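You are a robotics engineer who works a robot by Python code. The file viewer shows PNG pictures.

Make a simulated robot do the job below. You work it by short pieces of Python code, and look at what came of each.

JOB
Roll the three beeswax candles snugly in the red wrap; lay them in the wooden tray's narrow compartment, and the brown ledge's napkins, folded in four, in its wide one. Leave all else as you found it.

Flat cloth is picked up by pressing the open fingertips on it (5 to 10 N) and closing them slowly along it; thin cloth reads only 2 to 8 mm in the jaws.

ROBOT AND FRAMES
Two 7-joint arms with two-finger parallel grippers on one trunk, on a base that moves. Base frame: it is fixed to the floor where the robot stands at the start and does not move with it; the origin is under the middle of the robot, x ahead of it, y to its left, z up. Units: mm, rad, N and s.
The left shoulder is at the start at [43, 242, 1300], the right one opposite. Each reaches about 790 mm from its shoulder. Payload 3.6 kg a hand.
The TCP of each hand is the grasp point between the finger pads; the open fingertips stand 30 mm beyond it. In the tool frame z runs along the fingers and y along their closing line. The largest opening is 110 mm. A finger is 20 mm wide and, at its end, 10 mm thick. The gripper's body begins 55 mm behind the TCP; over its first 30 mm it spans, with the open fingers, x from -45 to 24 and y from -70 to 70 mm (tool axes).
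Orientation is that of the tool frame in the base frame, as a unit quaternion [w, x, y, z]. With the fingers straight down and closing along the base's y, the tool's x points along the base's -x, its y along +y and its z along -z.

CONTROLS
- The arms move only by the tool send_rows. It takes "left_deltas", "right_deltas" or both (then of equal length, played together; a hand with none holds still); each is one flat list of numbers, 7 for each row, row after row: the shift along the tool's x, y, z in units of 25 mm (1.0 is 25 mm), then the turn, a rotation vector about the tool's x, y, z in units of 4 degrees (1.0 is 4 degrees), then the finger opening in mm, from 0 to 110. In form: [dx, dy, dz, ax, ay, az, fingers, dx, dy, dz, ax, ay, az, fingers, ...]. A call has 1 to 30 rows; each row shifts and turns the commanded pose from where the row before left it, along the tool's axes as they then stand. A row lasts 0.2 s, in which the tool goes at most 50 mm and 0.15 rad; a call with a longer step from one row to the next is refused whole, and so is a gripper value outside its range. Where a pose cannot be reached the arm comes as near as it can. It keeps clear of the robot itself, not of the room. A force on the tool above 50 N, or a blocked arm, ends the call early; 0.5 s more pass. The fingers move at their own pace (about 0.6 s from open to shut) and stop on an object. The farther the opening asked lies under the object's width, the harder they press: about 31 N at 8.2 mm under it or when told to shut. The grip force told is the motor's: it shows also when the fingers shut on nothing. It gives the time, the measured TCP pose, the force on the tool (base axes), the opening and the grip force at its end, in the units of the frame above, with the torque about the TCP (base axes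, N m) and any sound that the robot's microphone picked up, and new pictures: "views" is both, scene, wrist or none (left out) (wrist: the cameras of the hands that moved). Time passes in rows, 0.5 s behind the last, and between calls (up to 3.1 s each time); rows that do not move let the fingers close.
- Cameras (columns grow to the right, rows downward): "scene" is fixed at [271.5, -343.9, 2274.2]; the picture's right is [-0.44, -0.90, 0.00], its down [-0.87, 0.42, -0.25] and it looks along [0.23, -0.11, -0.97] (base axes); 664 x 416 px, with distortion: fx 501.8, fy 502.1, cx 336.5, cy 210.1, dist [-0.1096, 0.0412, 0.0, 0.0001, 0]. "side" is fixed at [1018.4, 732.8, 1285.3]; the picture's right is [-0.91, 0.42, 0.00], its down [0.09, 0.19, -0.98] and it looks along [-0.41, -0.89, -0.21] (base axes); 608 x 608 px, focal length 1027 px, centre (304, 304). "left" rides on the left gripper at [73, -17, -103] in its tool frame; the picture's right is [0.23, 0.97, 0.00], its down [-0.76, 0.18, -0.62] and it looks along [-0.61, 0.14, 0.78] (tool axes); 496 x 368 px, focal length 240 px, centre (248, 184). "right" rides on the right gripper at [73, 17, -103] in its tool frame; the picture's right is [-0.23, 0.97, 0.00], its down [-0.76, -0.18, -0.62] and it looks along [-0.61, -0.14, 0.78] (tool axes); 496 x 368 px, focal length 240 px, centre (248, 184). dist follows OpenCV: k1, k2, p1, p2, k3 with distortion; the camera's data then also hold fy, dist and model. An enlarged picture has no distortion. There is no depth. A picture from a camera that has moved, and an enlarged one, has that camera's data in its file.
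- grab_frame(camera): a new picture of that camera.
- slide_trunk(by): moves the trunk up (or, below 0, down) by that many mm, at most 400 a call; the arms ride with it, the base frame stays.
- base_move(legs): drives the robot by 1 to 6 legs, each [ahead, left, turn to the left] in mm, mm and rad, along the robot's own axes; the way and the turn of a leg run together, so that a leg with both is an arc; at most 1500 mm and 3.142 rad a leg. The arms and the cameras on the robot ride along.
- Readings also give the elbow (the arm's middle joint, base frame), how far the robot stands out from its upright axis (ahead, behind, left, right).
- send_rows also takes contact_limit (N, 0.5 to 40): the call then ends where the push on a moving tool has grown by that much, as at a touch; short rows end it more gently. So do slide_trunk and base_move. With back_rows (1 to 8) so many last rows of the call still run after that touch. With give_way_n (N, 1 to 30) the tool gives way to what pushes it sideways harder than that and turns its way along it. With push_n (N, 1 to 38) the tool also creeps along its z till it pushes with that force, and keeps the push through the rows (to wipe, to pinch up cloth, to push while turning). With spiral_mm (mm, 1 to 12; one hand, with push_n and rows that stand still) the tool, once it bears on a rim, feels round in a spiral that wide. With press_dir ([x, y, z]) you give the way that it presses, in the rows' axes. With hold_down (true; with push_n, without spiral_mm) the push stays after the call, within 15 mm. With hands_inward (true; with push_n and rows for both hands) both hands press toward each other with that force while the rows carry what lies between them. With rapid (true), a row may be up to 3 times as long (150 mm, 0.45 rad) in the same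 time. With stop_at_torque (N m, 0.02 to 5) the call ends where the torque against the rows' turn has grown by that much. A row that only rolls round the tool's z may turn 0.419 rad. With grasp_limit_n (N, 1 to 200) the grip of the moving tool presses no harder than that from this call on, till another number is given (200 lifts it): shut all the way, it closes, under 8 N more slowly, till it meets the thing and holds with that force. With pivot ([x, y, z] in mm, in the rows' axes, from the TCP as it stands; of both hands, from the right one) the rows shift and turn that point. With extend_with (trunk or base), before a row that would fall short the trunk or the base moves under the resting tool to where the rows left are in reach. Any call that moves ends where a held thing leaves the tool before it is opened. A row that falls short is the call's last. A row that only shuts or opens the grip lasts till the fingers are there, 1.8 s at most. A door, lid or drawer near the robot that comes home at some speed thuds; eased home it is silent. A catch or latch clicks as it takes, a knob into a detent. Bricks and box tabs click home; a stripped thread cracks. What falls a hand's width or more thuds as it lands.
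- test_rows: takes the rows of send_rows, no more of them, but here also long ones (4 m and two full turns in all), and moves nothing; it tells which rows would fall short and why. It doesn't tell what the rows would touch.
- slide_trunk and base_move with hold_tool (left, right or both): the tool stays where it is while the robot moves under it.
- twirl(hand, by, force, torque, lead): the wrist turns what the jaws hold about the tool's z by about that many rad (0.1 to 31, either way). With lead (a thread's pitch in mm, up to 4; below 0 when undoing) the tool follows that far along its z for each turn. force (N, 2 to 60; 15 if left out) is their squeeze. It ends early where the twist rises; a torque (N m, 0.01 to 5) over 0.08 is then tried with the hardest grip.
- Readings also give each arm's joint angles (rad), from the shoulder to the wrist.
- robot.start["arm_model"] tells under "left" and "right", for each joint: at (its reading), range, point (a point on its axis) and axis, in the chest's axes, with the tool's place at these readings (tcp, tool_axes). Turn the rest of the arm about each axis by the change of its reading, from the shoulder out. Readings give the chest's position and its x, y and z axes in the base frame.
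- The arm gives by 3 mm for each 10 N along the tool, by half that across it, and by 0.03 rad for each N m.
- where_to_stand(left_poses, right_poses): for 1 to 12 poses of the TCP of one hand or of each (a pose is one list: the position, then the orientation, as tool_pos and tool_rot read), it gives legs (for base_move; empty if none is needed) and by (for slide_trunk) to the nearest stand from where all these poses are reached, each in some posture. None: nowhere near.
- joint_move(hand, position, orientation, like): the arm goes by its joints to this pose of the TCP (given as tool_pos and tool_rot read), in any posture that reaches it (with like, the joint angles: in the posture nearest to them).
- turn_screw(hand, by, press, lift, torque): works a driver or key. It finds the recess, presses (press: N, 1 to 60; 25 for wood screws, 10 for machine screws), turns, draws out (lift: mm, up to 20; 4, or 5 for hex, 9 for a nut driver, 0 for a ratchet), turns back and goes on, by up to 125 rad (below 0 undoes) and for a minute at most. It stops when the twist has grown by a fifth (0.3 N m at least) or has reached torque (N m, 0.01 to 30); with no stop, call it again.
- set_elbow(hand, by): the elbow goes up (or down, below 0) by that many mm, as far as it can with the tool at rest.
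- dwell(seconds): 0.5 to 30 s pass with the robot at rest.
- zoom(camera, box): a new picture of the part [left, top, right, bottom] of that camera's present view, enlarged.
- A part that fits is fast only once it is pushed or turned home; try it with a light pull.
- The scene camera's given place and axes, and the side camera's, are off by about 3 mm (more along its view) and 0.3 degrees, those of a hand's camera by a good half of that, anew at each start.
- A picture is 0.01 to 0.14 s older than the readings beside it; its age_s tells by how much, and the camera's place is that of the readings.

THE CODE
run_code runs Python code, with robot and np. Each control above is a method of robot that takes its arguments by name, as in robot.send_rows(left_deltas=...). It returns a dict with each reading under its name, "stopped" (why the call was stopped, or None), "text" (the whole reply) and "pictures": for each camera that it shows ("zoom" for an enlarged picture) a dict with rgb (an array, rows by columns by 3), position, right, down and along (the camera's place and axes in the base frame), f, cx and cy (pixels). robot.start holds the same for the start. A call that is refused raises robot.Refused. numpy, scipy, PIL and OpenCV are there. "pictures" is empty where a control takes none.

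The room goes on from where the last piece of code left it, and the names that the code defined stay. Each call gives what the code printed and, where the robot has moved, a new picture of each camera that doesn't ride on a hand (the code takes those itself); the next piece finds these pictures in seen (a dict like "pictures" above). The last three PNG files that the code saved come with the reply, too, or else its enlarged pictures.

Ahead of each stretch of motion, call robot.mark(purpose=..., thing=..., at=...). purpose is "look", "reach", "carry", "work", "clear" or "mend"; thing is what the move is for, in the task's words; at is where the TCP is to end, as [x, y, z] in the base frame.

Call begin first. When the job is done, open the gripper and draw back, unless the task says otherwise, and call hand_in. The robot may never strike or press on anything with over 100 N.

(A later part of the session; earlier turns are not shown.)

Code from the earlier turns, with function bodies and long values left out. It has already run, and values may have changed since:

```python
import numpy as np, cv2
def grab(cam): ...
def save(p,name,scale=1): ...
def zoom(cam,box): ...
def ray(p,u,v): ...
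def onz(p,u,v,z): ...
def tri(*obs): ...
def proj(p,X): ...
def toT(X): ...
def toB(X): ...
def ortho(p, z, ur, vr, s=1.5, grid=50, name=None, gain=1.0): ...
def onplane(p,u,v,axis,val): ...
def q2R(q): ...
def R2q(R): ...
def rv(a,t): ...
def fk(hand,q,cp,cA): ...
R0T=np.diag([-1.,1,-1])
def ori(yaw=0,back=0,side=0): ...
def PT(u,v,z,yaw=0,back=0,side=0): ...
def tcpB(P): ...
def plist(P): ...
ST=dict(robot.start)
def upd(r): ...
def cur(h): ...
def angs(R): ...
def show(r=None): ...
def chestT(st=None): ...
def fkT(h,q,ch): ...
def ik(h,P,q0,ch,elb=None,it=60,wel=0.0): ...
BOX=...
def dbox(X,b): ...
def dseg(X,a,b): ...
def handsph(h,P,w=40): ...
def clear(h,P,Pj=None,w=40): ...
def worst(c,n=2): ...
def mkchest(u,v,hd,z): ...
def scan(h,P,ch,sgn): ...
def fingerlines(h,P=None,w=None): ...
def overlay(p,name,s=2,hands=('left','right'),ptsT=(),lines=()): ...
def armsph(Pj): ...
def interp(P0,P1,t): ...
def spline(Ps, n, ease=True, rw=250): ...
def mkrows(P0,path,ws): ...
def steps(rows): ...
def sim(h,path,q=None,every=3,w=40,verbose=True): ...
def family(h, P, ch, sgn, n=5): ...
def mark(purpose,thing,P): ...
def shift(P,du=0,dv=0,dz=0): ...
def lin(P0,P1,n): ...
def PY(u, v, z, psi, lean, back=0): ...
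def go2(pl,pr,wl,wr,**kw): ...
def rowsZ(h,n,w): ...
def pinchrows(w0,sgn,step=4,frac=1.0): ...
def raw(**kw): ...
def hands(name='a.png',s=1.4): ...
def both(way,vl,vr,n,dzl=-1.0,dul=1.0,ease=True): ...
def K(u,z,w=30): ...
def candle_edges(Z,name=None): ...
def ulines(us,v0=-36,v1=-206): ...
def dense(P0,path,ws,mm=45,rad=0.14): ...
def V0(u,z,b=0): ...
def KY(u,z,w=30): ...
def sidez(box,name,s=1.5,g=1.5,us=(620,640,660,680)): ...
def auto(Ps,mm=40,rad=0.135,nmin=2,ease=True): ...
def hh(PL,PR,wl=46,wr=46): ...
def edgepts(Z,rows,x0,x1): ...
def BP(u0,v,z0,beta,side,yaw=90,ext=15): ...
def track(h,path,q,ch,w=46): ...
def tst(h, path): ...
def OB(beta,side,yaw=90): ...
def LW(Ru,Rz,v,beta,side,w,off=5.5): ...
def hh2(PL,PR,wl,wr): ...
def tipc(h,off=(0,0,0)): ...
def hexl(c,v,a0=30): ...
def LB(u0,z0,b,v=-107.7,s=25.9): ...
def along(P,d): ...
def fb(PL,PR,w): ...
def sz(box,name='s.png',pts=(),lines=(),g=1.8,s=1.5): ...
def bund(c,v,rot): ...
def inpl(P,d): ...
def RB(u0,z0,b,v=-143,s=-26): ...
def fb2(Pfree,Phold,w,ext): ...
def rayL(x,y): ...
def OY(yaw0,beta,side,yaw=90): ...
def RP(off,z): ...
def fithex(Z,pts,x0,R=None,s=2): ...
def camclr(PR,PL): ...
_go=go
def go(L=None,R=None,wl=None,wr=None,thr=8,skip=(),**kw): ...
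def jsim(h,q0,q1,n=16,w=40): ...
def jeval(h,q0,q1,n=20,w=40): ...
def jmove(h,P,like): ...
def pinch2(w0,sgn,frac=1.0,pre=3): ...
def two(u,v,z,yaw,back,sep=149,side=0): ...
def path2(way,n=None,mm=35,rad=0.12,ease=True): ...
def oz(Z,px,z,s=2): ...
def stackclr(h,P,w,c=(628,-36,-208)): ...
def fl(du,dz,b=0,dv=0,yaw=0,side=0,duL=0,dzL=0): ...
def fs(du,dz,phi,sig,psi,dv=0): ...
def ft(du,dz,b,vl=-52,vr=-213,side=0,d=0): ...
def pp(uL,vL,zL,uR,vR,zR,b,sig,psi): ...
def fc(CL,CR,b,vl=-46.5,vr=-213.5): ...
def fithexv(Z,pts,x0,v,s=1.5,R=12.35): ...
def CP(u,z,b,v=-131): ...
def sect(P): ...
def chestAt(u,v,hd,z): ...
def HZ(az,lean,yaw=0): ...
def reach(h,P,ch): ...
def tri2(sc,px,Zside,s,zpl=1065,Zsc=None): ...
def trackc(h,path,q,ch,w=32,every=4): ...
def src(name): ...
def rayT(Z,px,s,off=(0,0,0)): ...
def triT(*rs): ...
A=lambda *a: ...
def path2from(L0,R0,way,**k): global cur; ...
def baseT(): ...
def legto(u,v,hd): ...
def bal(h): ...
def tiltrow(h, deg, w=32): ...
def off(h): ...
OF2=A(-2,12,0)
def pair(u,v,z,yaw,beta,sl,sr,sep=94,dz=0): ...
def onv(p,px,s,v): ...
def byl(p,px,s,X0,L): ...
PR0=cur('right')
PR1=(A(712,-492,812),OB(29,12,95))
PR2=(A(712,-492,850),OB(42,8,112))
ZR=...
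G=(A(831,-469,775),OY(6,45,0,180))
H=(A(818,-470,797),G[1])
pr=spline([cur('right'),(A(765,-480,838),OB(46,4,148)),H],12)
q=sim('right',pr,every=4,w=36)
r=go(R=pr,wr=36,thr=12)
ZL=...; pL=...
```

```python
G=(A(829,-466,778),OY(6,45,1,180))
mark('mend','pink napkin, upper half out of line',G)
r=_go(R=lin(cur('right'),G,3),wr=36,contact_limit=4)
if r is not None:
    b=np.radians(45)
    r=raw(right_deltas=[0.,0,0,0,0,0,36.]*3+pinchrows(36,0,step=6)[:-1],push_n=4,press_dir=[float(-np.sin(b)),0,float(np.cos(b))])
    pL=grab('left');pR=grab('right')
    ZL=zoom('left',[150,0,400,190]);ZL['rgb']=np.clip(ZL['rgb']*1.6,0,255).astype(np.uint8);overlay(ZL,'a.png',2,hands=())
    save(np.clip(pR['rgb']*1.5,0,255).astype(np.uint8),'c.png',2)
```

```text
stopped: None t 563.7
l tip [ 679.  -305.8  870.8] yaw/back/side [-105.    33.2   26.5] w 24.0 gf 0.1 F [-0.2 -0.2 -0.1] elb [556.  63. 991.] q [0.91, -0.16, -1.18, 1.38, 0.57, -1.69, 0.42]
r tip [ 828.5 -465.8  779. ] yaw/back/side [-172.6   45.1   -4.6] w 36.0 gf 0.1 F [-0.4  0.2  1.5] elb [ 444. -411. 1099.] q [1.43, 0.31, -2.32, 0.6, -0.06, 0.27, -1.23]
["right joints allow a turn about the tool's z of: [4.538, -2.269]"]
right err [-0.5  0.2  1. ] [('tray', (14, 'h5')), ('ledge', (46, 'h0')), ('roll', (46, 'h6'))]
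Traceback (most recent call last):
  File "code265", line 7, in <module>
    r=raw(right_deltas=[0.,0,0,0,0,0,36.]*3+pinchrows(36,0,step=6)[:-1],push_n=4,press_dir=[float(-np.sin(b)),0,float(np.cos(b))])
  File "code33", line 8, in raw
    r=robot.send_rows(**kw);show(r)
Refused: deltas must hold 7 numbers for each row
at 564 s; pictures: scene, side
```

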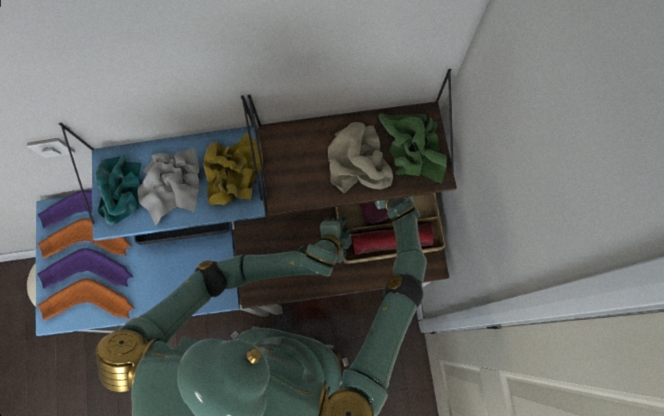

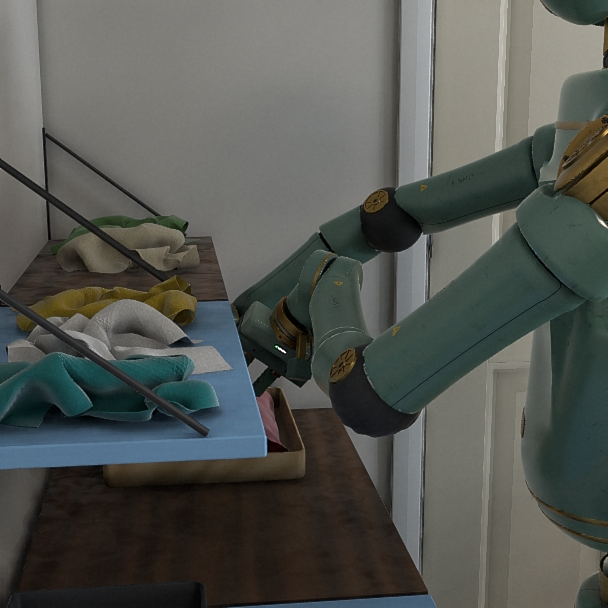

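```python
b=np.radians(45)
r=raw(right_deltas=[0.,0,0,0,0,0,36.]*2+pinchrows(36,0,step=6)[:-7],push_n=4,press_dir=[float(-np.sin(b)),0,float(np.cos(b))])
pL=grab('left');pR=grab('right')
ZL=zoom('left',[150,0,400,190]);ZL['rgb']=np.clip(ZL['rgb']*1.6,0,255).astype(np.uint8);overlay(ZL,'a.png',2,hands=())
save(np.clip(pR['rgb']*1.5,0,255).astype(np.uint8),'c.png',2)
```

```text
stopped: None t 570.4
l tip [ 679.1 -305.6  870.8] yaw/back/side [-105.    33.2   26.5] w 24.0 gf 0.1 F [-0.3 -0.3 -0.1] elb [556.  63. 991.] q [0.91, -0.16, -1.18, 1.38, 0.57, -1.69, 0.42]
r tip [ 828.9 -465.5  779.2] yaw/back/side [-172.5   45.3   -4.7] w 2.8 gf 4.2 F [0.7 0.7 3.8] elb [ 444. -410. 1098.] q [1.43, 0.31, -2.31, 0.6, -0.07, 0.27, -1.23]
[]
at 570 s; pictures: scene, side, a.png, c.png
```

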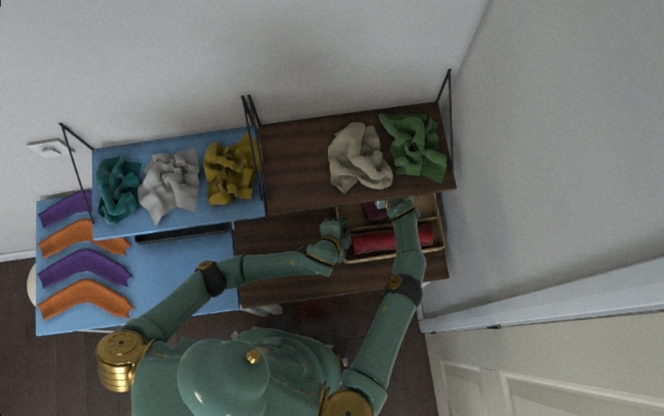

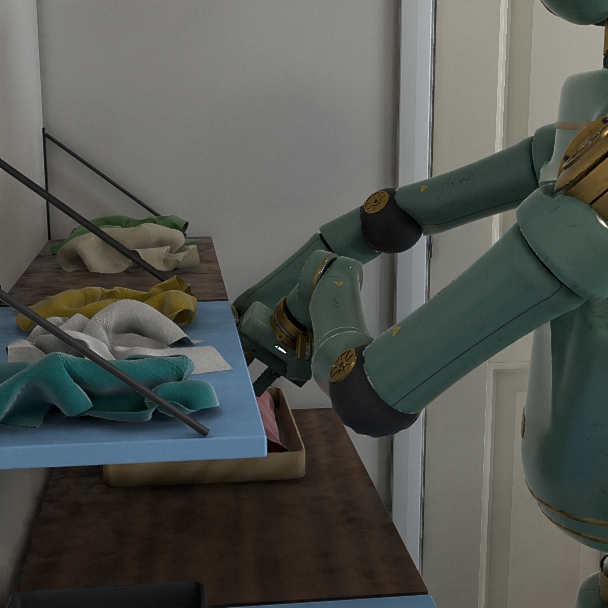

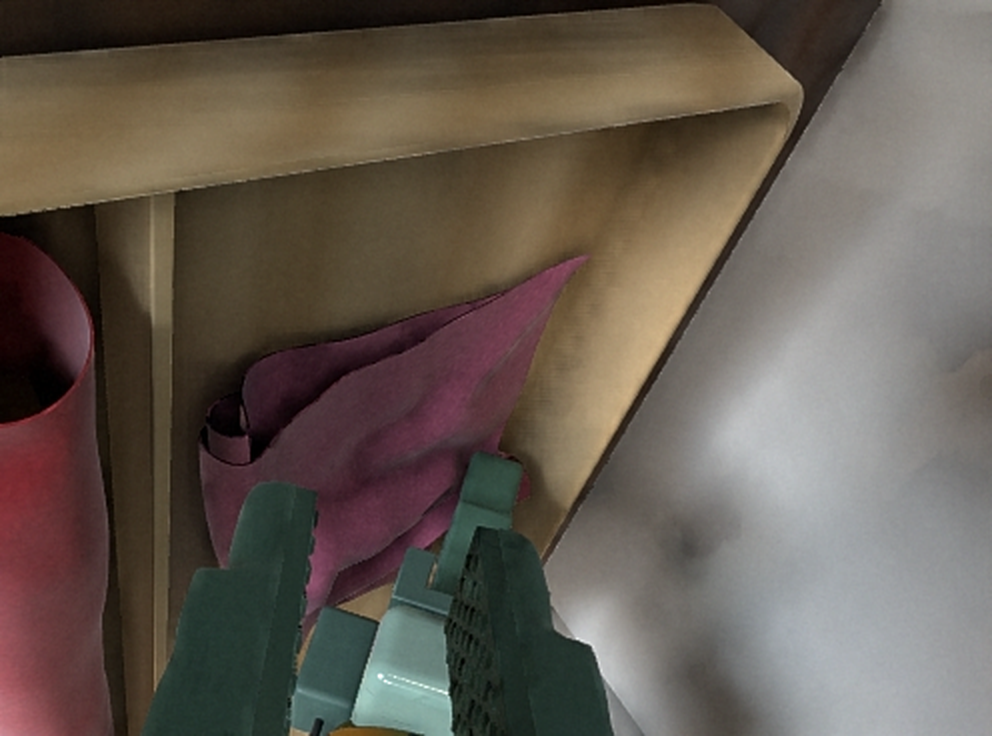

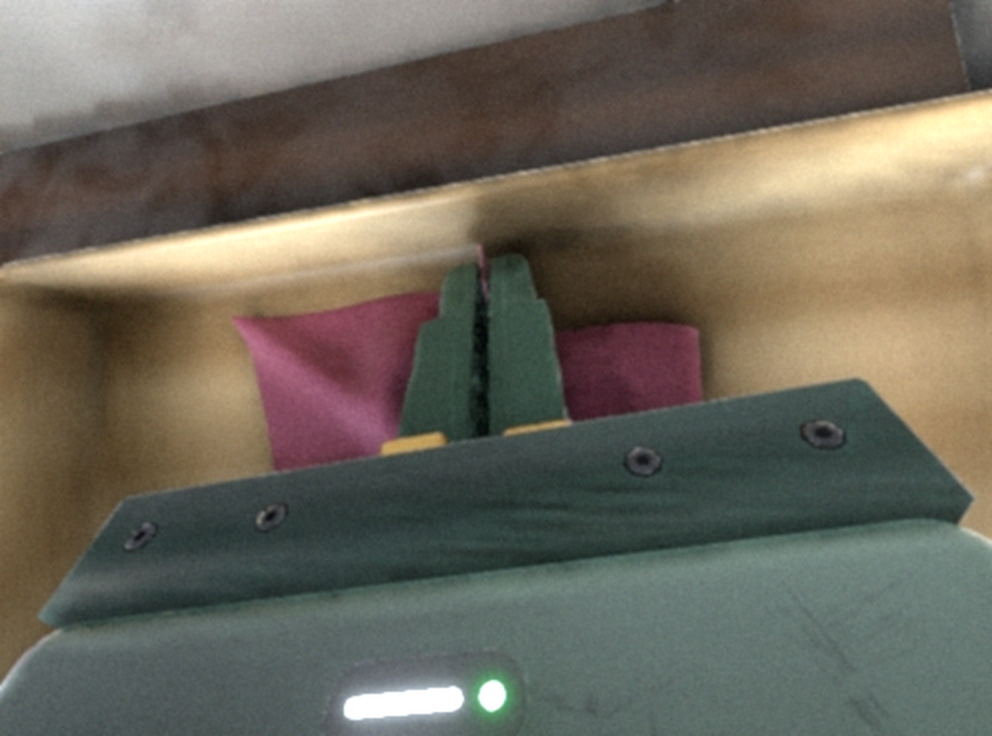

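```python
P0=cur('right')
P1=(A(822,-503,789),OY(-4,45,4,180))
mark('mend','pink napkin, upper half out of line',P1)
pr=spline([P0,(A(827,-472,788),OY(4,45,2,180)),P1],6)
print(worst(clear('right',P1,None,3),3))
r=_go(R=pr,wr=0)
if r is not None:
    pL=grab('left');pR=grab('right')
    ZL=zoom('left',[150,0,400,190]);ZL['rgb']=np.clip(ZL['rgb']*1.6,0,255).astype(np.uint8);overlay(ZL,'a.png',2,hands=())
    ortho(pL,770,(680,880),(-560,-290),s=3.4,grid=20,name='b.png',gain=1.7)
    ortho(pR,772,(740,880),(-570,-340),s=4,grid=20,name='c.png',gain=1.7)
```

```text
[('tray', (25, 'h5')), ('ledge', (37, 'h0')), ('roll', (47, 'h6'))]
stopped: None t 572.1
l tip [ 679.2 -305.9  870.7] yaw/back/side [-105.    33.2   26.5] w 24.0 gf 0.0 F [-0.2 -0.3  0. ] elb [556.  63. 991.] q [0.91, -0.16, -1.18, 1.38, 0.57, -1.69, 0.42]
r tip [ 822.3 -503.1  787.1] yaw/back/side [170.7  44.2   9.3] w 2.5 gf 3.1 F [ 0.2 -0.   0.3] elb [ 453. -411. 1125.] q [1.54, 0.28, -2.59, 0.71, 0.06, 0.05, -0.9]
["right joints allow a turn about the tool's z of: [3.84, -3.316]"]
right err [ 0.3 -0.1 -1.9] [('tray', (23, 'h5')), ('ledge', (38, 'a16')), ('roll', (47, 'h6'))]
at 572 s; pictures: scene, side, a.png, b.png, c.png
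```

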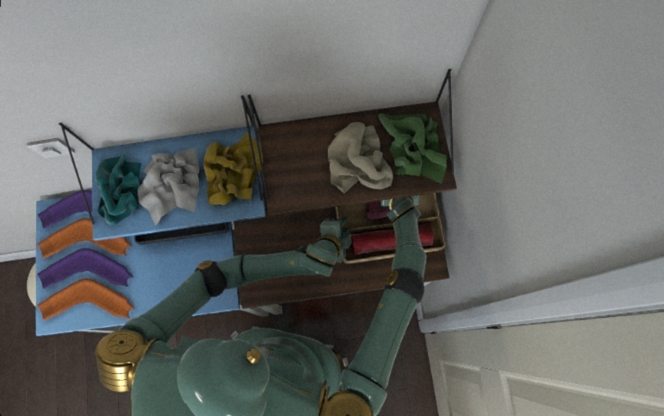

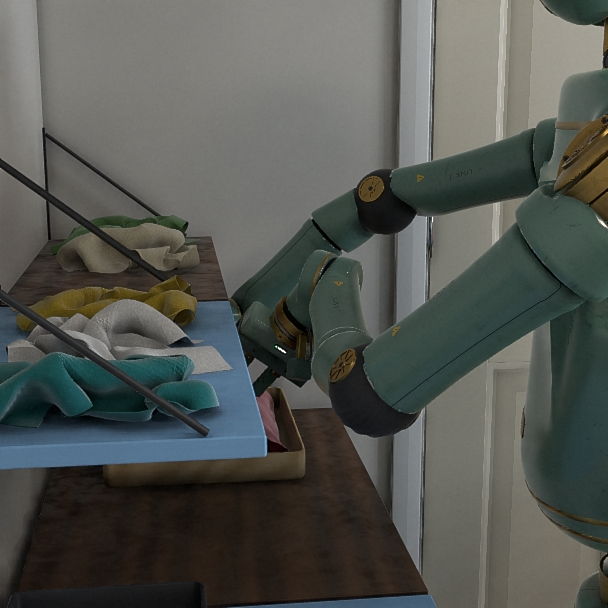

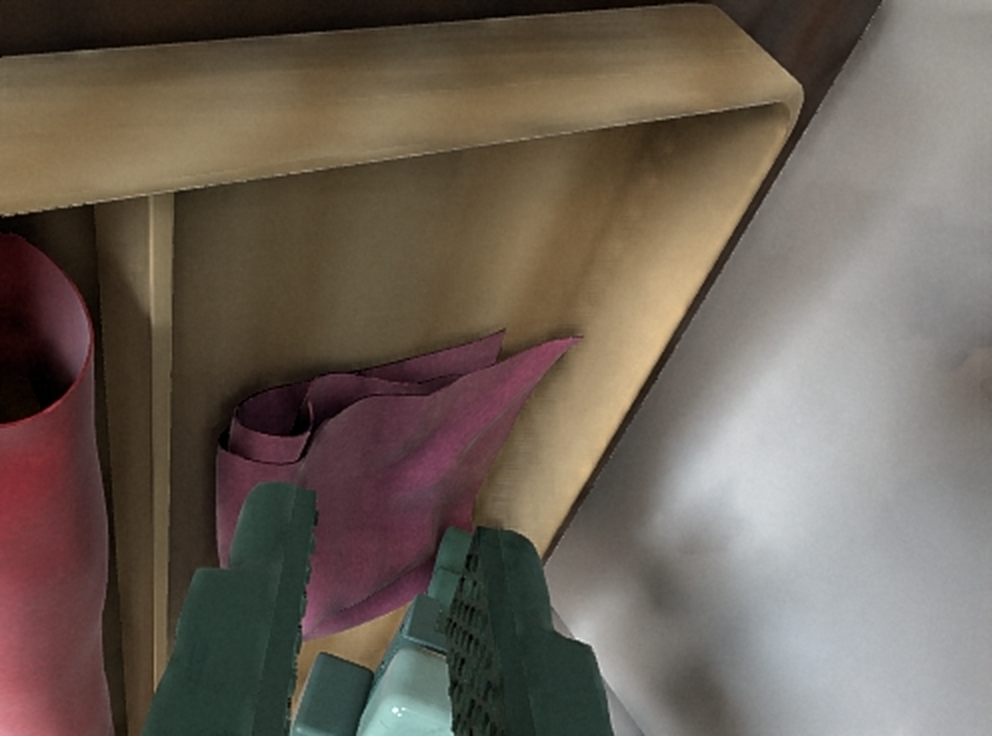

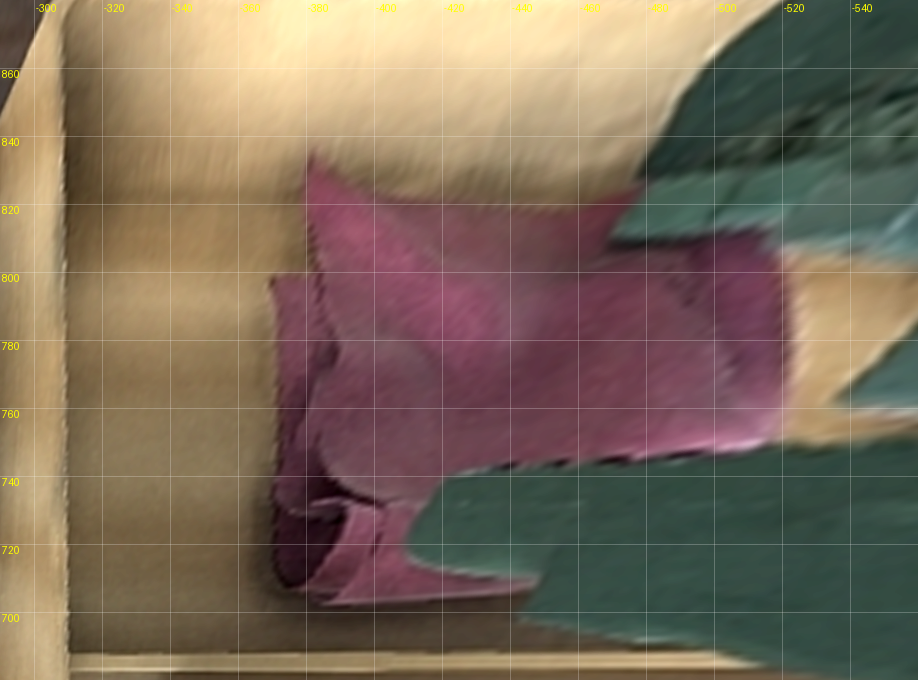

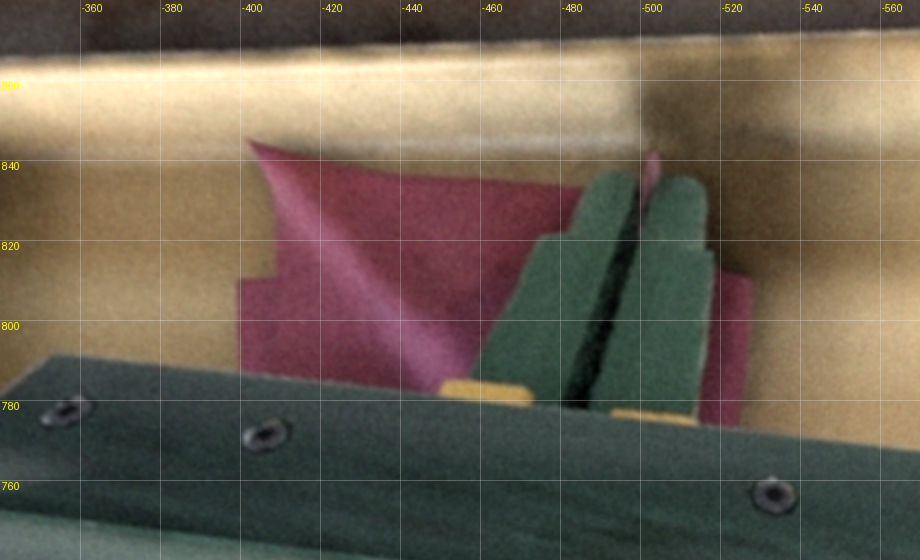

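```python
P0=cur('right');P1=shift(P0,-8,-2,-2)
P2=(A(800,-503,803),OY(-2,46,3,172));P3=(A(760,-495,832),OB(46,4,150))
mark('clear','pink napkin',P3)
pr=lin(P0,P1,2)+[P1,P1]+spline([P1,P2,P3],7)
print([worst(clear('right',p,None,30),1) for p in pr[::2]])
r=_go(R=pr,wr=[0,0,14,26]+[30]*7)
if r is not None:
    pL=grab('left');pR=grab('right')
    ZL=zoom('left',[150,0,400,190]);ZL['rgb']=np.clip(ZL['rgb']*1.6,0,255).astype(np.uint8);overlay(ZL,'a.png',2,hands=())
    save(np.clip(pR['rgb']*1.5,0,255).astype(np.uint8),'b.png',2)
    ortho(pR,772,(690,880),(-570,-340),s=4,grid=20,name='c.png',gain=1.7)
```

```text
[[('tray', (22, 'h5'))], [('tray', (21, 'h5'))], [('tray', (28, 'h5'))], [('ledge', (35, 'h0'))], [('ledge', (36, 'h3'))], [('ledge', (34, 'h3'))]]
stopped: None t 574.9
l tip [ 679.3 -305.9  870.5] yaw/back/side [-105.    33.2   26.5] w 24.0 gf 0.1 F [-0.1 -0.3  0. ] elb [556.  63. 991.] q [0.91, -0.16, -1.18, 1.38, 0.57, -1.69, 0.42]
r tip [ 759.5 -494.4  832.5] yaw/back/side [146.1  45.9   5.7] w 29.5 gf 0.2 F [0.4 0.8 0.4] elb [ 403. -479. 1196.] q [1.78, 0.56, -2.55, 1.3, 0.03, -0.22, -0.44]
["right joints allow a turn about the tool's z of: [6.283, -2.618]"]
right err [-0.5  0.6  0.5] [('ledge', (33, 'h3')), ('roll', (49, 'h23')), ('tray', (61, 'h23'))]
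at 575 s; pictures: scene, side, a.png, b.png, c.png
```

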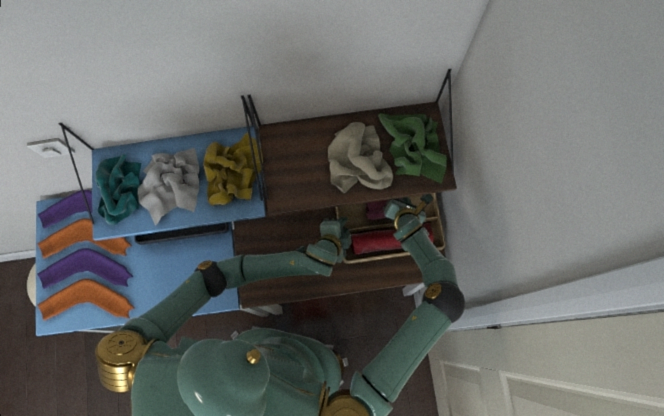

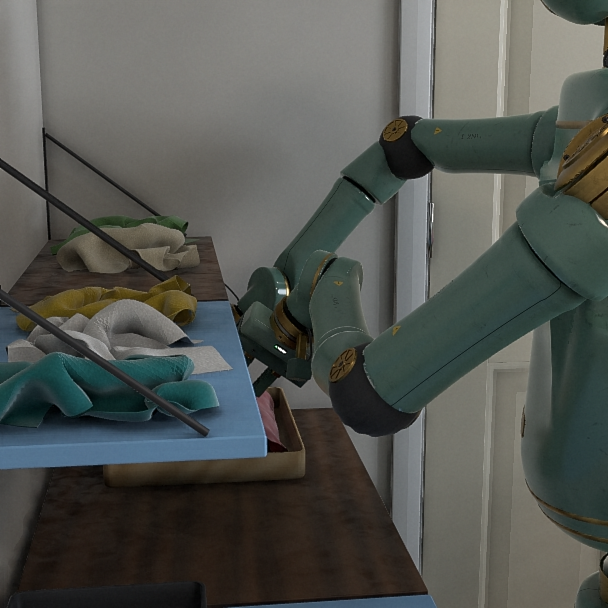

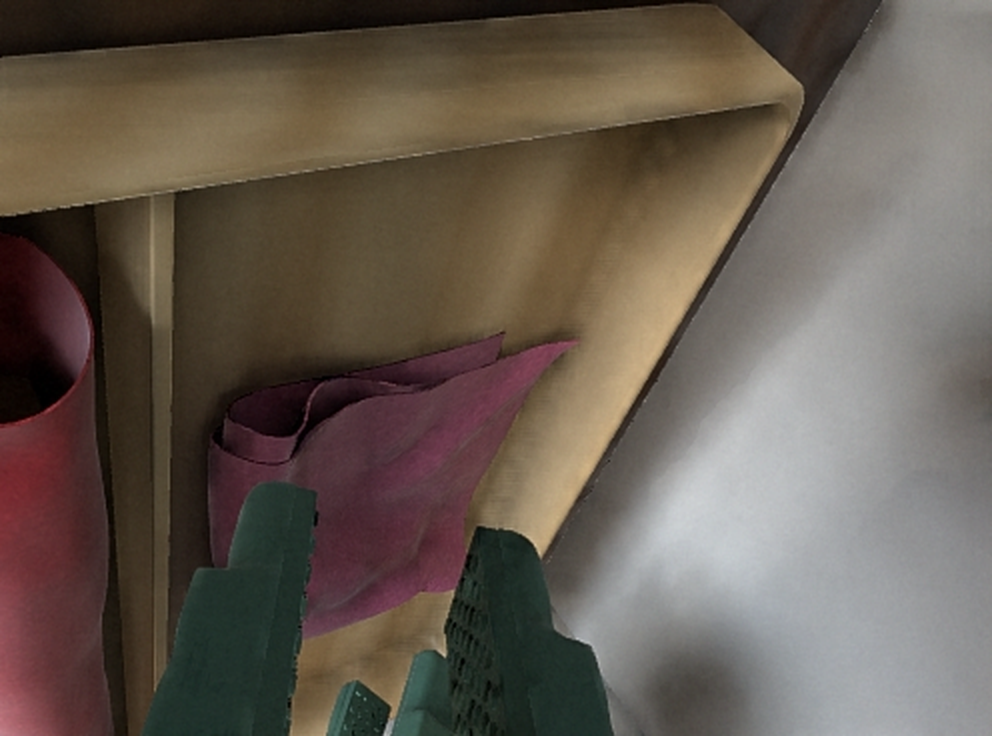

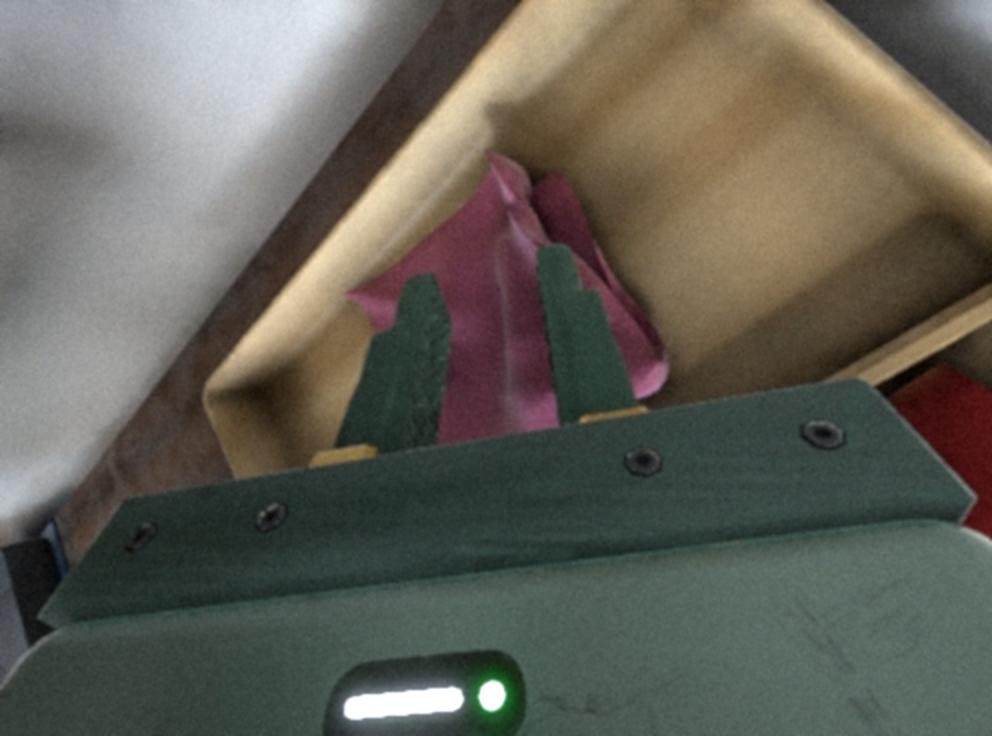

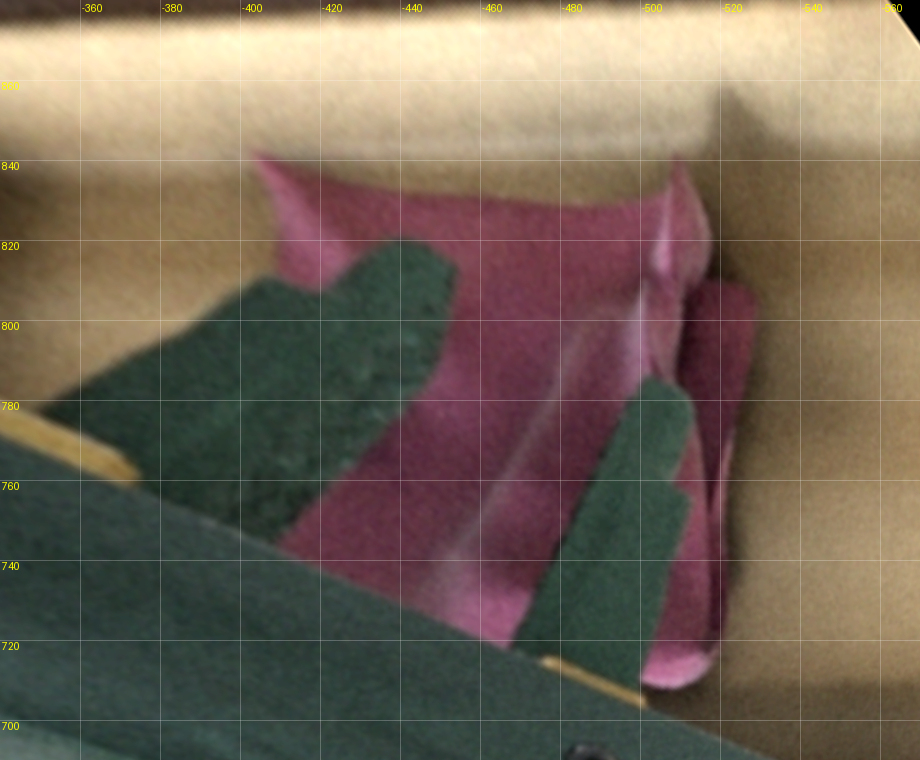

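```python
Zp=zoom('scene',[318,112,402,200])
ortho(Zp,1055,(690,930),(-470,-250),s=4,grid=20,name='a.png',gain=1.3)
Zs=sz([50,190,215,300],'b.png',g=1.5,s=1.8)
print(Zs['rgb'].shape)
```

```text
(608, 608, 3)
at 575 s; pictures: a.png, b.png
```

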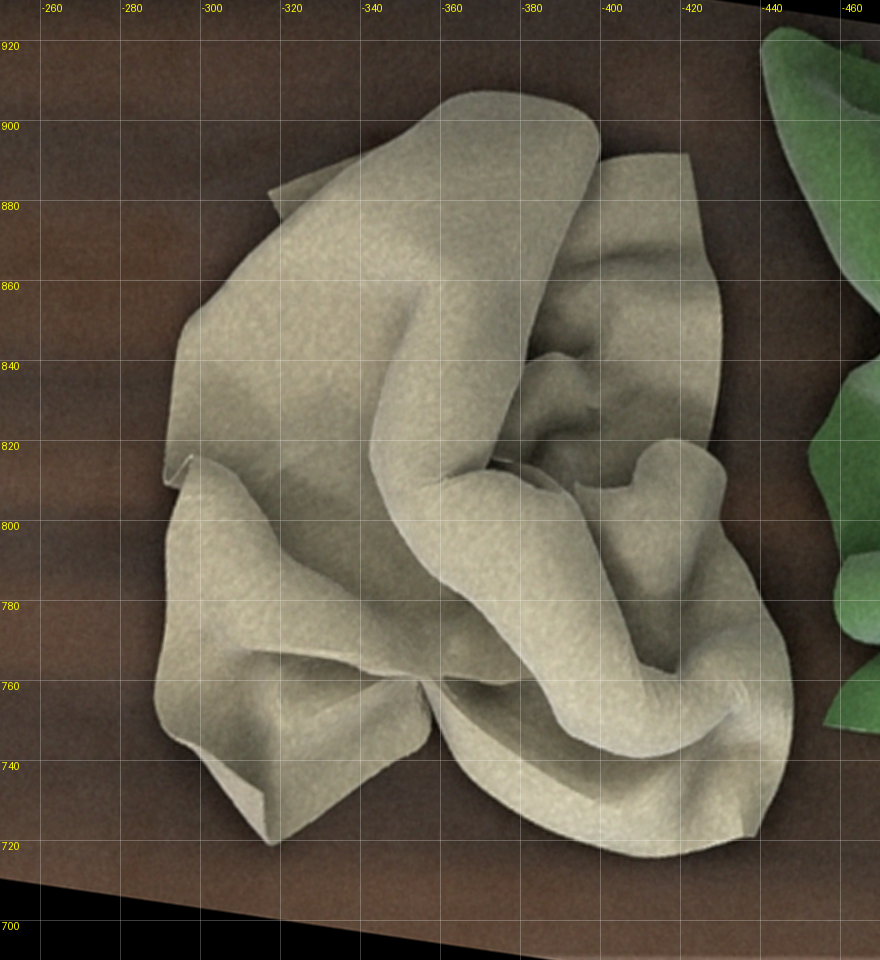

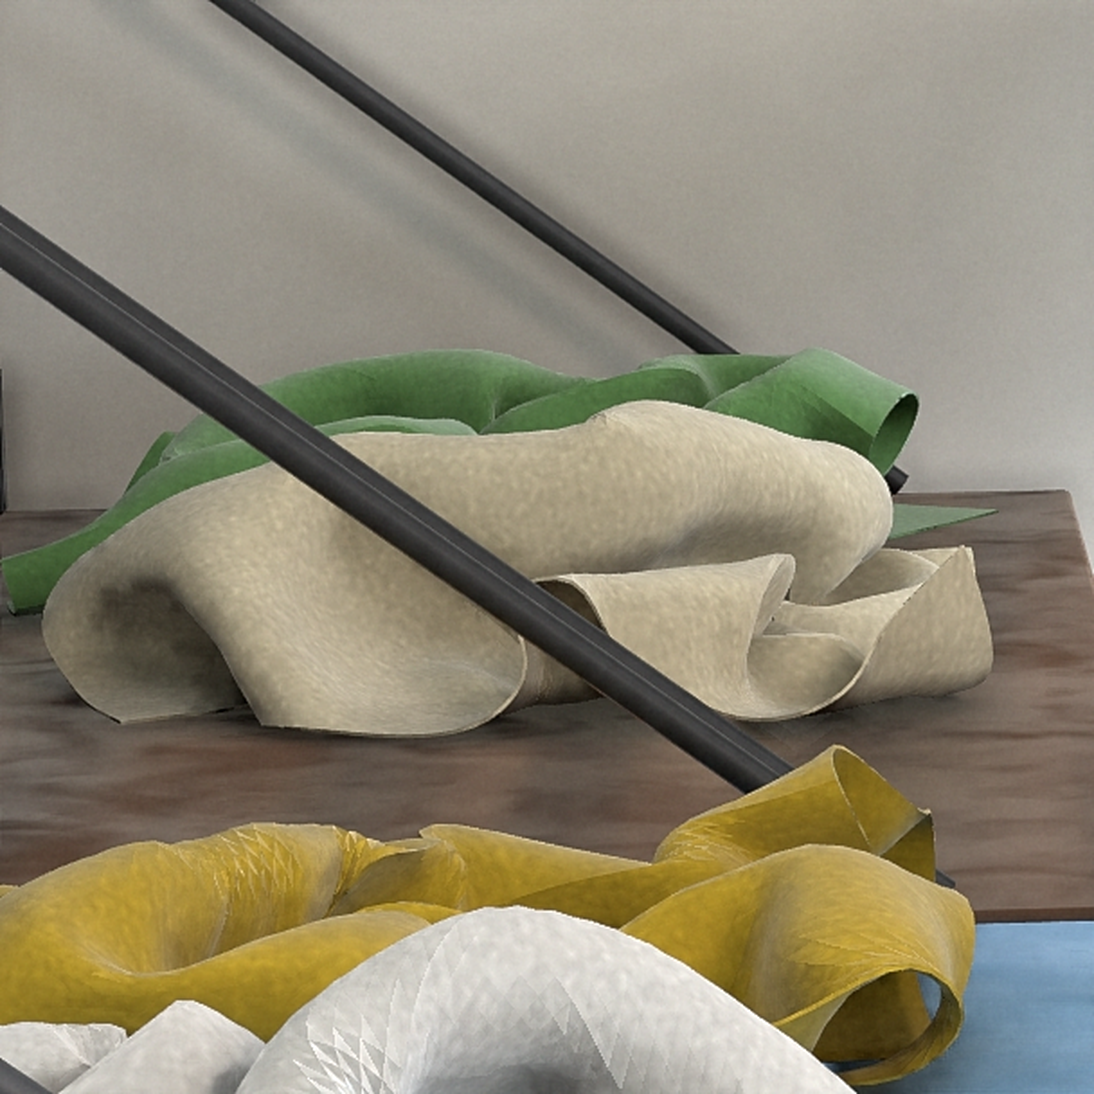

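```python
print('apex',tri2((732,-315.5),(962,546),Zs,1.8,zpl=1055,Zsc=Zp),'base',tri2((719,-318),(992,660),Zs,1.8,zpl=1055,Zsc=Zp),'ledge pt',tri2((745,-294),(820,712),Zs,1.8,zpl=1055,Zsc=Zp))
BOX['bluenap']=([700,-108,1047],[930,334,1112])
def LO(az,lean,yaw): # lean toward azimuth az (wrist near-left for az>0), heading yaw
    ax=A(np.sin(np.radians(az)),np.cos(np.radians(az)),0)
    return rv(list(ax),-np.radians(lean))@rv([0,0,1],np.radians(yaw))@R0T
GL=(A(724,-303,1060),LO(49,24,-139));AL=along(GL,-55);print(AL[0],angs(AL[1]),AL[1][:,2])
GR=(A(740,-425,1054),HZ(-35,22));AR=(A(705,-448,1108),HZ(-30,30))
wayL=[(A(625,-300,895),OB(30,22,-95)),(A(605,-290,1010),OB(22,20,-108)),(A(640,-283,1105),OB(18,19,-125)),AL]
wayR=[(A(655,-490,870),OB(38,2,112)),(A(600,-480,990),OB(28,-2,80)),(A(635,-465,1095),HZ(-25,28,20)),AR]
for zc in(1202,1300):
    ch=chestAt(229,18,-21.1,zc) if zc>1250 else chestT()
    pl,pr=path2(list(zip(wayL,wayR)),mm=35,rad=.135);print('chest',zc,len(pl))
    qL=trackc('left',pl+[GL],np.array(ST['left_joint angles']),ch,every=4)
    q0,e,Pj=ik('right',cur('right'),np.array([1.2,0.8,-1.4,1.4,0.9,-0.7,-1.6]),ch);print(q0.round(2),Pj[3].round())
    qR=trackc('right',pr+[GR],q0,ch,every=4)
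    print(min(hh2(a,b,30,30)[0] for a,b in zip(pl,pr)),hh2(GL,GR,24,24),hh2(GL,AR,24,24))
```

```text
apex (array([ 725.3, -314.1, 1080.2]), np.float64(1.8)) base (array([ 719.6, -318. , 1056.9]), np.float64(2.3)) ledge pt (array([ 750.6, -294.4, 1050.6]), np.float64(8.0))
[ 709.3 -286.1 1110.2] [-141.5   15.5   18.6] [ 0.3 -0.3 -0.9]
chest 1202 22
0 [ 673. -306.  871.] e0 elb [554.  62. 990.] [0.9, -0.16, -1.18, 1.39, 0.58, -1.7, 0.42]
4 [ 643. -303.  880.] e0 elb [544.  61. 983.] [0.86, -0.18, -1.16, 1.47, 0.64, -1.83, 0.44]
8 [ 616. -297.  921.] e0 elb [535.  48. 986.] [0.85, -0.23, -1.07, 1.58, 0.81, -2.08, 0.41]
12 [ 606. -288. 1030.] e0 elb [ 540.    5. 1032.] [1.0, -0.38, -0.85, 1.63, 1.34, -2.68, 0.56]
16 [ 631. -283. 1100.] e0 elb [ 587.    2. 1102.] [1.29, -0.33, -0.79, 1.53, 1.77, -2.83, 0.59]
20 [ 693. -285. 1110.] e0 elb [ 585.   -6. 1117.] [1.32, -0.38, -0.6, 1.31, 1.52, -2.68, 0.02]
22 [ 724. -303. 1060.] e0 elb [ 583.   -4. 1107.] [1.29, -0.37, -0.61, 1.14, 1.2, -2.31, -0.37]
left min [('ledge', (42, 'h24', 0)), ('bluenap', (52, 'a11', 22)), ('rod', (101, 'h3', 22))]
[ 1.2  0.8 -1.5  1.3  1.  -0.6 -1.9] [ 333. -501. 1092.]
0 [ 749. -494.  833.] e0 elb [ 324. -505. 1092.] [1.22, 0.81, -1.5, 1.35, 0.99, -0.58, -1.87]
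4 [ 693. -493.  847.] e0 elb [ 277. -526. 1102.] [1.17, 0.97, -1.42, 1.59, 1.05, -0.74, -1.5]
8 [ 632. -488.  899.] e0 elb [ 230. -543. 1136.] [1.22, 1.16, -1.35, 1.85, 1.32, -0.98, -1.07]
12 [ 601. -478. 1011.] e0 elb [ 219. -550. 1179.] [1.48, 1.24, -1.28, 1.92, 1.85, -1.42, -0.58]
16 [ 626. -468. 1087.] e0 elb [ 257. -546. 1204.] [1.67, 1.12, -1.27, 1.73, 2.16, -1.64, -0.13]
20 [ 688. -452. 1107.] e0 elb [ 317. -529. 1215.] [1.74, 0.92, -1.3, 1.48, 2.21, -1.64, 0.12]
22 [ 740. -425. 1054.] e0 elb [ 388. -490. 1207.] [1.71, 0.66, -1.37, 1.2, 2.18, -1.69, 0.07]
right min [('wallR', (30, 'a9', 11)), ('ledge', (35, 'h3', 0)), ('frame', (35, 'a11', 16))]
101 (52, 23, 23) (96, 24, 23)
chest 1300 22
0 [ 673. -306.  871.] e0 elb [ 524.   59. 1095.] [0.86, -0.23, -1.35, 0.97, 0.43, -1.25, 0.39]
4 [ 643. -303.  880.] e0 elb [ 521.   67. 1087.] [0.83, -0.21, -1.33, 1.1, 0.49, -1.37, 0.39]
8 [ 616. -297.  921.] e0 elb [ 527.   73. 1087.] [0.83, -0.18, -1.26, 1.3, 0.67, -1.61, 0.33]
12 [ 606. -288. 1030.] e0 elb [ 542.   55. 1114.] [0.92, -0.23, -1.06, 1.49, 1.04, -2.09, 0.28]
16 [ 631. -283. 1100.] e0 elb [ 563.   41. 1154.] [1.07, -0.25, -0.93, 1.46, 1.28, -2.28, 0.14]
20 [ 693. -285. 1110.] e0 elb [ 582.   41. 1188.] [1.19, -0.23, -0.86, 1.23, 1.29, -2.13, -0.28]
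22 [ 724. -303. 1060.] e0 elb [ 575.   31. 1192.] [1.2, -0.27, -0.9, 0.97, 1.13, -1.83, -0.56]
left min [('ledge', (42, 'h24', 0)), ('bluenap', (86, 'a9', 19)), ('rod', (101, 'h3', 22))]
[ 1.1  0.5 -1.6  0.7  1.6 -0.2 -2.7] [ 365. -424. 1142.]
0 [ 749. -494.  833.] e0 elb [ 358. -436. 1150.] [1.09, 0.54, -1.66, 0.8, 1.38, -0.22, -2.4]
4 [ 693. -493.  847.] e0 elb [ 297. -478. 1157.] [1.01, 0.77, -1.49, 1.18, 1.03, -0.45, -1.72]
8 [ 632. -488.  899.] e0 elb [ 240. -510. 1188.] [0.99, 1.0, -1.37, 1.55, 1.18, -0.75, -1.22]
12 [ 601. -478. 1011.] e0 elb [ 216. -529. 1241.] [1.2, 1.15, -1.3, 1.77, 1.64, -1.17, -0.73]
16 [ 626. -468. 1087.] e0 elb [ 245. -528. 1263.] [1.38, 1.08, -1.27, 1.65, 1.96, -1.39, -0.32]
20 [ 688. -452. 1107.] e0 elb [ 306. -510. 1268.] [1.46, 0.88, -1.29, 1.39, 2.05, -1.44, -0.07]
22 [ 740. -425. 1054.] e0 elb [ 383. -460. 1256.] [1.46, 0.59, -1.35, 1.03, 2.03, -1.51, -0.14]
right min [('ledge', (35, 'h3', 0)), ('wallR', (45, 'h3', 7)), ('roll', (49, 'h23', 0))]
101 (52, 23, 23) (96, 24, 23)
at 575 s; pictures: none, as the robot has not moved
```

```python
mark('reach','beige napkin on the brown ledge',AL)
r=robot.set_elbow(hand='right',by=-120);show(r)
way=[((A(640,-302,882),OB(32,22,-93)),(A(680,-488,852),OB(40,4,120))),((A(612,-296,915),OB(27,21,-100)),(A(618,-470,905),OB(31,2,92)))]
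pl,pr=path2(way,mm=35,rad=.135)
q1=sim('left',pl,every=50,w=26);q2=sim('right',pr,every=50,w=26)
r=go(L=pl,R=pr,wl=26,wr=26,thr=25)
if r is not None and not r['stopped']:
    ch=chestAt(229,18,-21.1,1302)
    for h in('left','right'): trackc(h,[shift(cur(h),0,0,100)],np.array(ST[h+'_joint angles']),ch,every=1)
```

```text
stopped: None t 577.0
l tip [ 679.2 -305.9  870.6] yaw/back/side [-104.9   33.    26.5] w 24.0 gf 0.2 F [-0.2 -0.4  0.1] elb [556.  63. 991.] q [0.91, -0.16, -1.18, 1.38, 0.57, -1.69, 0.42]
r tip [ 759.7 -495.3  831.6] yaw/back/side [145.9  45.5   5.7] w 29.5 gf 0.1 F [0.3 0.4 0.2] elb [ 330. -498. 1082.] q [1.18, 0.78, -1.42, 1.3, 1.02, -0.6, -1.99]
0 [ 674. -306.  871.] e0 elb [555.  62. 989.] [0.9, -0.16, -1.17, 1.39, 0.58, -1.71, 0.42] [('ledge', (41, 'h24')), ('bluenap', (101, 'a13'))]
9 [ 612. -296.  915.] e0 elb [533.  48. 983.] [0.85, -0.23, -1.08, 1.58, 0.82, -2.09, 0.41] [('ledge', (58, 'h25')), ('bluenap', (123, 'a11'))]
left min [('ledge', (41, 'h24', 0)), ('bluenap', (101, 'a13', 0)), ('roll', (103, 'h7', 0)), ('tray', (104, 'h9', 0))]
0 [ 749. -495.  832.] e0 elb [ 321. -503. 1081.] [1.16, 0.8, -1.4, 1.35, 1.01, -0.63, -1.91] [('ledge', (35, 'h3')), ('roll', (48, 'h23'))]
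9 [ 618. -470.  905.] e0 elb [ 228. -542. 1127.] [1.14, 1.15, -1.22, 1.93, 1.36, -1.18, -0.81] [('wallR', (38, 'a9')), ('frame', (57, 'a11'))]
right min [('ledge', (35, 'h3', 0)), ('wallR', (38, 'a9', 9)), ('roll', (48, 'h23', 0)), ('frame', (56, 'a11', 6))]
stopped: None t 580.1
l tip [ 611.8 -296.   916. ] yaw/back/side [-110.7   25.2   23.8] w 27.0 gf 0.0 F [-0.1 -0.3  0. ] elb [531.  49. 981.] q [0.84, -0.24, -1.07, 1.59, 0.8, -2.09, 0.4]
r tip [ 617.2 -469.1  904.9] yaw/back/side [90.7 31.2  2.5] w 25.5 gf 0.2 F [0.2 0.4 0.1] elb [ 227. -542. 1126.] q [1.13, 1.16, -1.22, 1.94, 1.35, -1.18, -0.8]
["left joints allow a turn about the tool's z of: [3.84, -0.349]", "right joints allow a turn about the tool's z of: [3.84, -2.094]"]
left err [-0.2 -0.   1. ] [('ledge', (59, 'h25')), ('bluenap', (125, 'a11')), ('rod', (160, 'h3'))]
right err [-0.8  0.9 -0.1] [('wallR', (38, 'a9')), ('frame', (58, 'a11')), ('ledge', (66, 'h9'))]
0 [ 612. -296. 1016.] e0 elb [ 525.   57. 1100.] [0.85, -0.24, -1.08, 1.47, 0.81, -1.98, 0.36]
left min [('ledge', (89, 'h25', 0)), ('bluenap', (122, 'a9', 0)), ('rod', (164, 'h3', 0))]
0 [ 617. -469. 1005.] e0 elb [ 223. -524. 1226.] [1.11, 1.11, -1.24, 1.82, 1.38, -1.15, -0.88]
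right min [('wallR', (56, 'a9', 0)), ('frame', (71, 'a11', 0)), ('ledge', (90, 'h7', 0))]
at 580 s; pictures: scene, side
```

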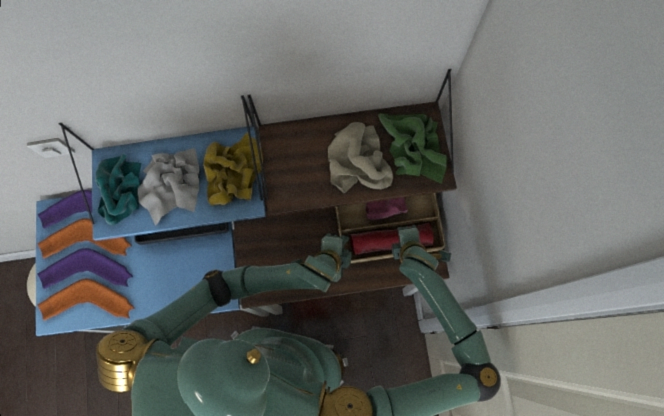

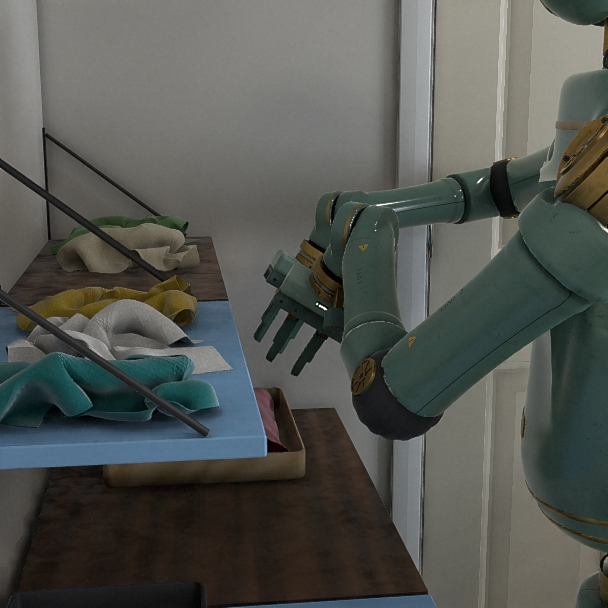

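```python
r=robot.slide_trunk(by=100);show(r)
if not r['stopped']:
    way=[((A(640,-284,1100),OB(19,19,-122)),(A(640,-460,1092),HZ(-25,28,35))),(AL,AR)]
    pl,pr=path2(way,mm=32,rad=.135)
    q1=sim('left',pl,every=50,w=26);q2=sim('right',pr,every=50,w=26)
    r=go(L=pl,R=pr,wl=28,wr=26,thr=25)
    if r is not None:
        hands('a.png')
        ZL=zoom('left',[130,40,370,220]);ZR=zoom('right',[130,40,370,220])
        for Zx,n in((ZL,'b.png'),(ZR,'c.png')): overlay(Zx,n,2,hands=())
```

```text
stopped: None t 581.9
l tip [ 612.7 -295.8 1014.6] yaw/back/side [-110.5   25.3   23.6] w 27.0 gf 0.1 F [-0.1 -0.3  0.2] elb [ 526.   57. 1098.] q [0.84, -0.22, -1.08, 1.5, 0.83, -1.99, 0.36]
r tip [ 618.  -469.1 1004.1] yaw/back/side [90.8 31.1  2.6] w 25.5 gf 0.0 F [0.6 0.1 0. ] elb [ 222. -523. 1204.] q [0.96, 1.06, -1.05, 1.83, 1.37, -1.25, -0.87]
0 [ 613. -294. 1026.] e0 elb [ 529.   54. 1102.] [0.86, -0.22, -1.06, 1.51, 0.87, -2.04, 0.34] [('ledge', (95, 'h25')), ('bluenap', (118, 'a9'))]
11 [ 709. -286. 1110.] e0 elb [ 581.   35. 1191.] [1.19, -0.23, -0.81, 1.18, 1.25, -2.11, -0.39] [('bluenap', (90, 'a9')), ('ledge', (120, 'h9'))]
left min [('bluenap', (88, 'a9', 9)), ('ledge', (95, 'h25', 0)), ('rod', (137, 'h3', 11)), ('wallB', (201, 'h3', 11))]
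0 [ 618. -469. 1015.] e0 elb [ 224. -525. 1208.] [0.99, 1.06, -1.04, 1.82, 1.44, -1.29, -0.83] [('wallR', (55, 'a9')), ('frame', (70, 'a11'))]
11 [ 705. -448. 1108.] e0 elb [ 325. -501. 1244.] [1.34, 0.78, -1.07, 1.32, 1.97, -1.56, 0.02] [('frame', (68, 'a9')), ('wallR', (77, 'h0'))]
right min [('frame', (52, 'a11', 5)), ('wallR', (53, 'a9', 2)), ('ledge', (96, 'h7', 0)), ('rod', (145, 'h9', 11))]
stopped: None t 585.5
l tip [ 708.8 -286.  1111.1] yaw/back/side [-141.7   15.5   18.5] w 27.0 gf 0.1 F [-0.3 -0.2 -0.1] elb [ 586.   39. 1197.] q [1.22, -0.21, -0.86, 1.18, 1.29, -2.09, -0.38]
r tip [ 704.6 -448.2 1108.9] yaw/back/side [ 33.1  25.7 -15.9] w 25.5 gf 0.0 F [0.1 0.3 0.2] elb [ 325. -501. 1245.] q [1.34, 0.78, -1.08, 1.33, 1.97, -1.56, 0.04]
["left joints allow a turn about the tool's z of: [2.618, -3.491]", "right joints allow a turn about the tool's z of: [3.142, -3.142]"]
left err [-0.5  0.1  0.8] [('bluenap', (89, 'a9')), ('ledge', (121, 'h9')), ('rod', (138, 'h3'))]
right err [-0.4 -0.2  0.9] [('frame', (68, 'a9')), ('wallR', (78, 'h0')), ('ledge', (125, 'h27'))]
at 586 s; pictures: scene, side, a.png, b.png, c.png
```

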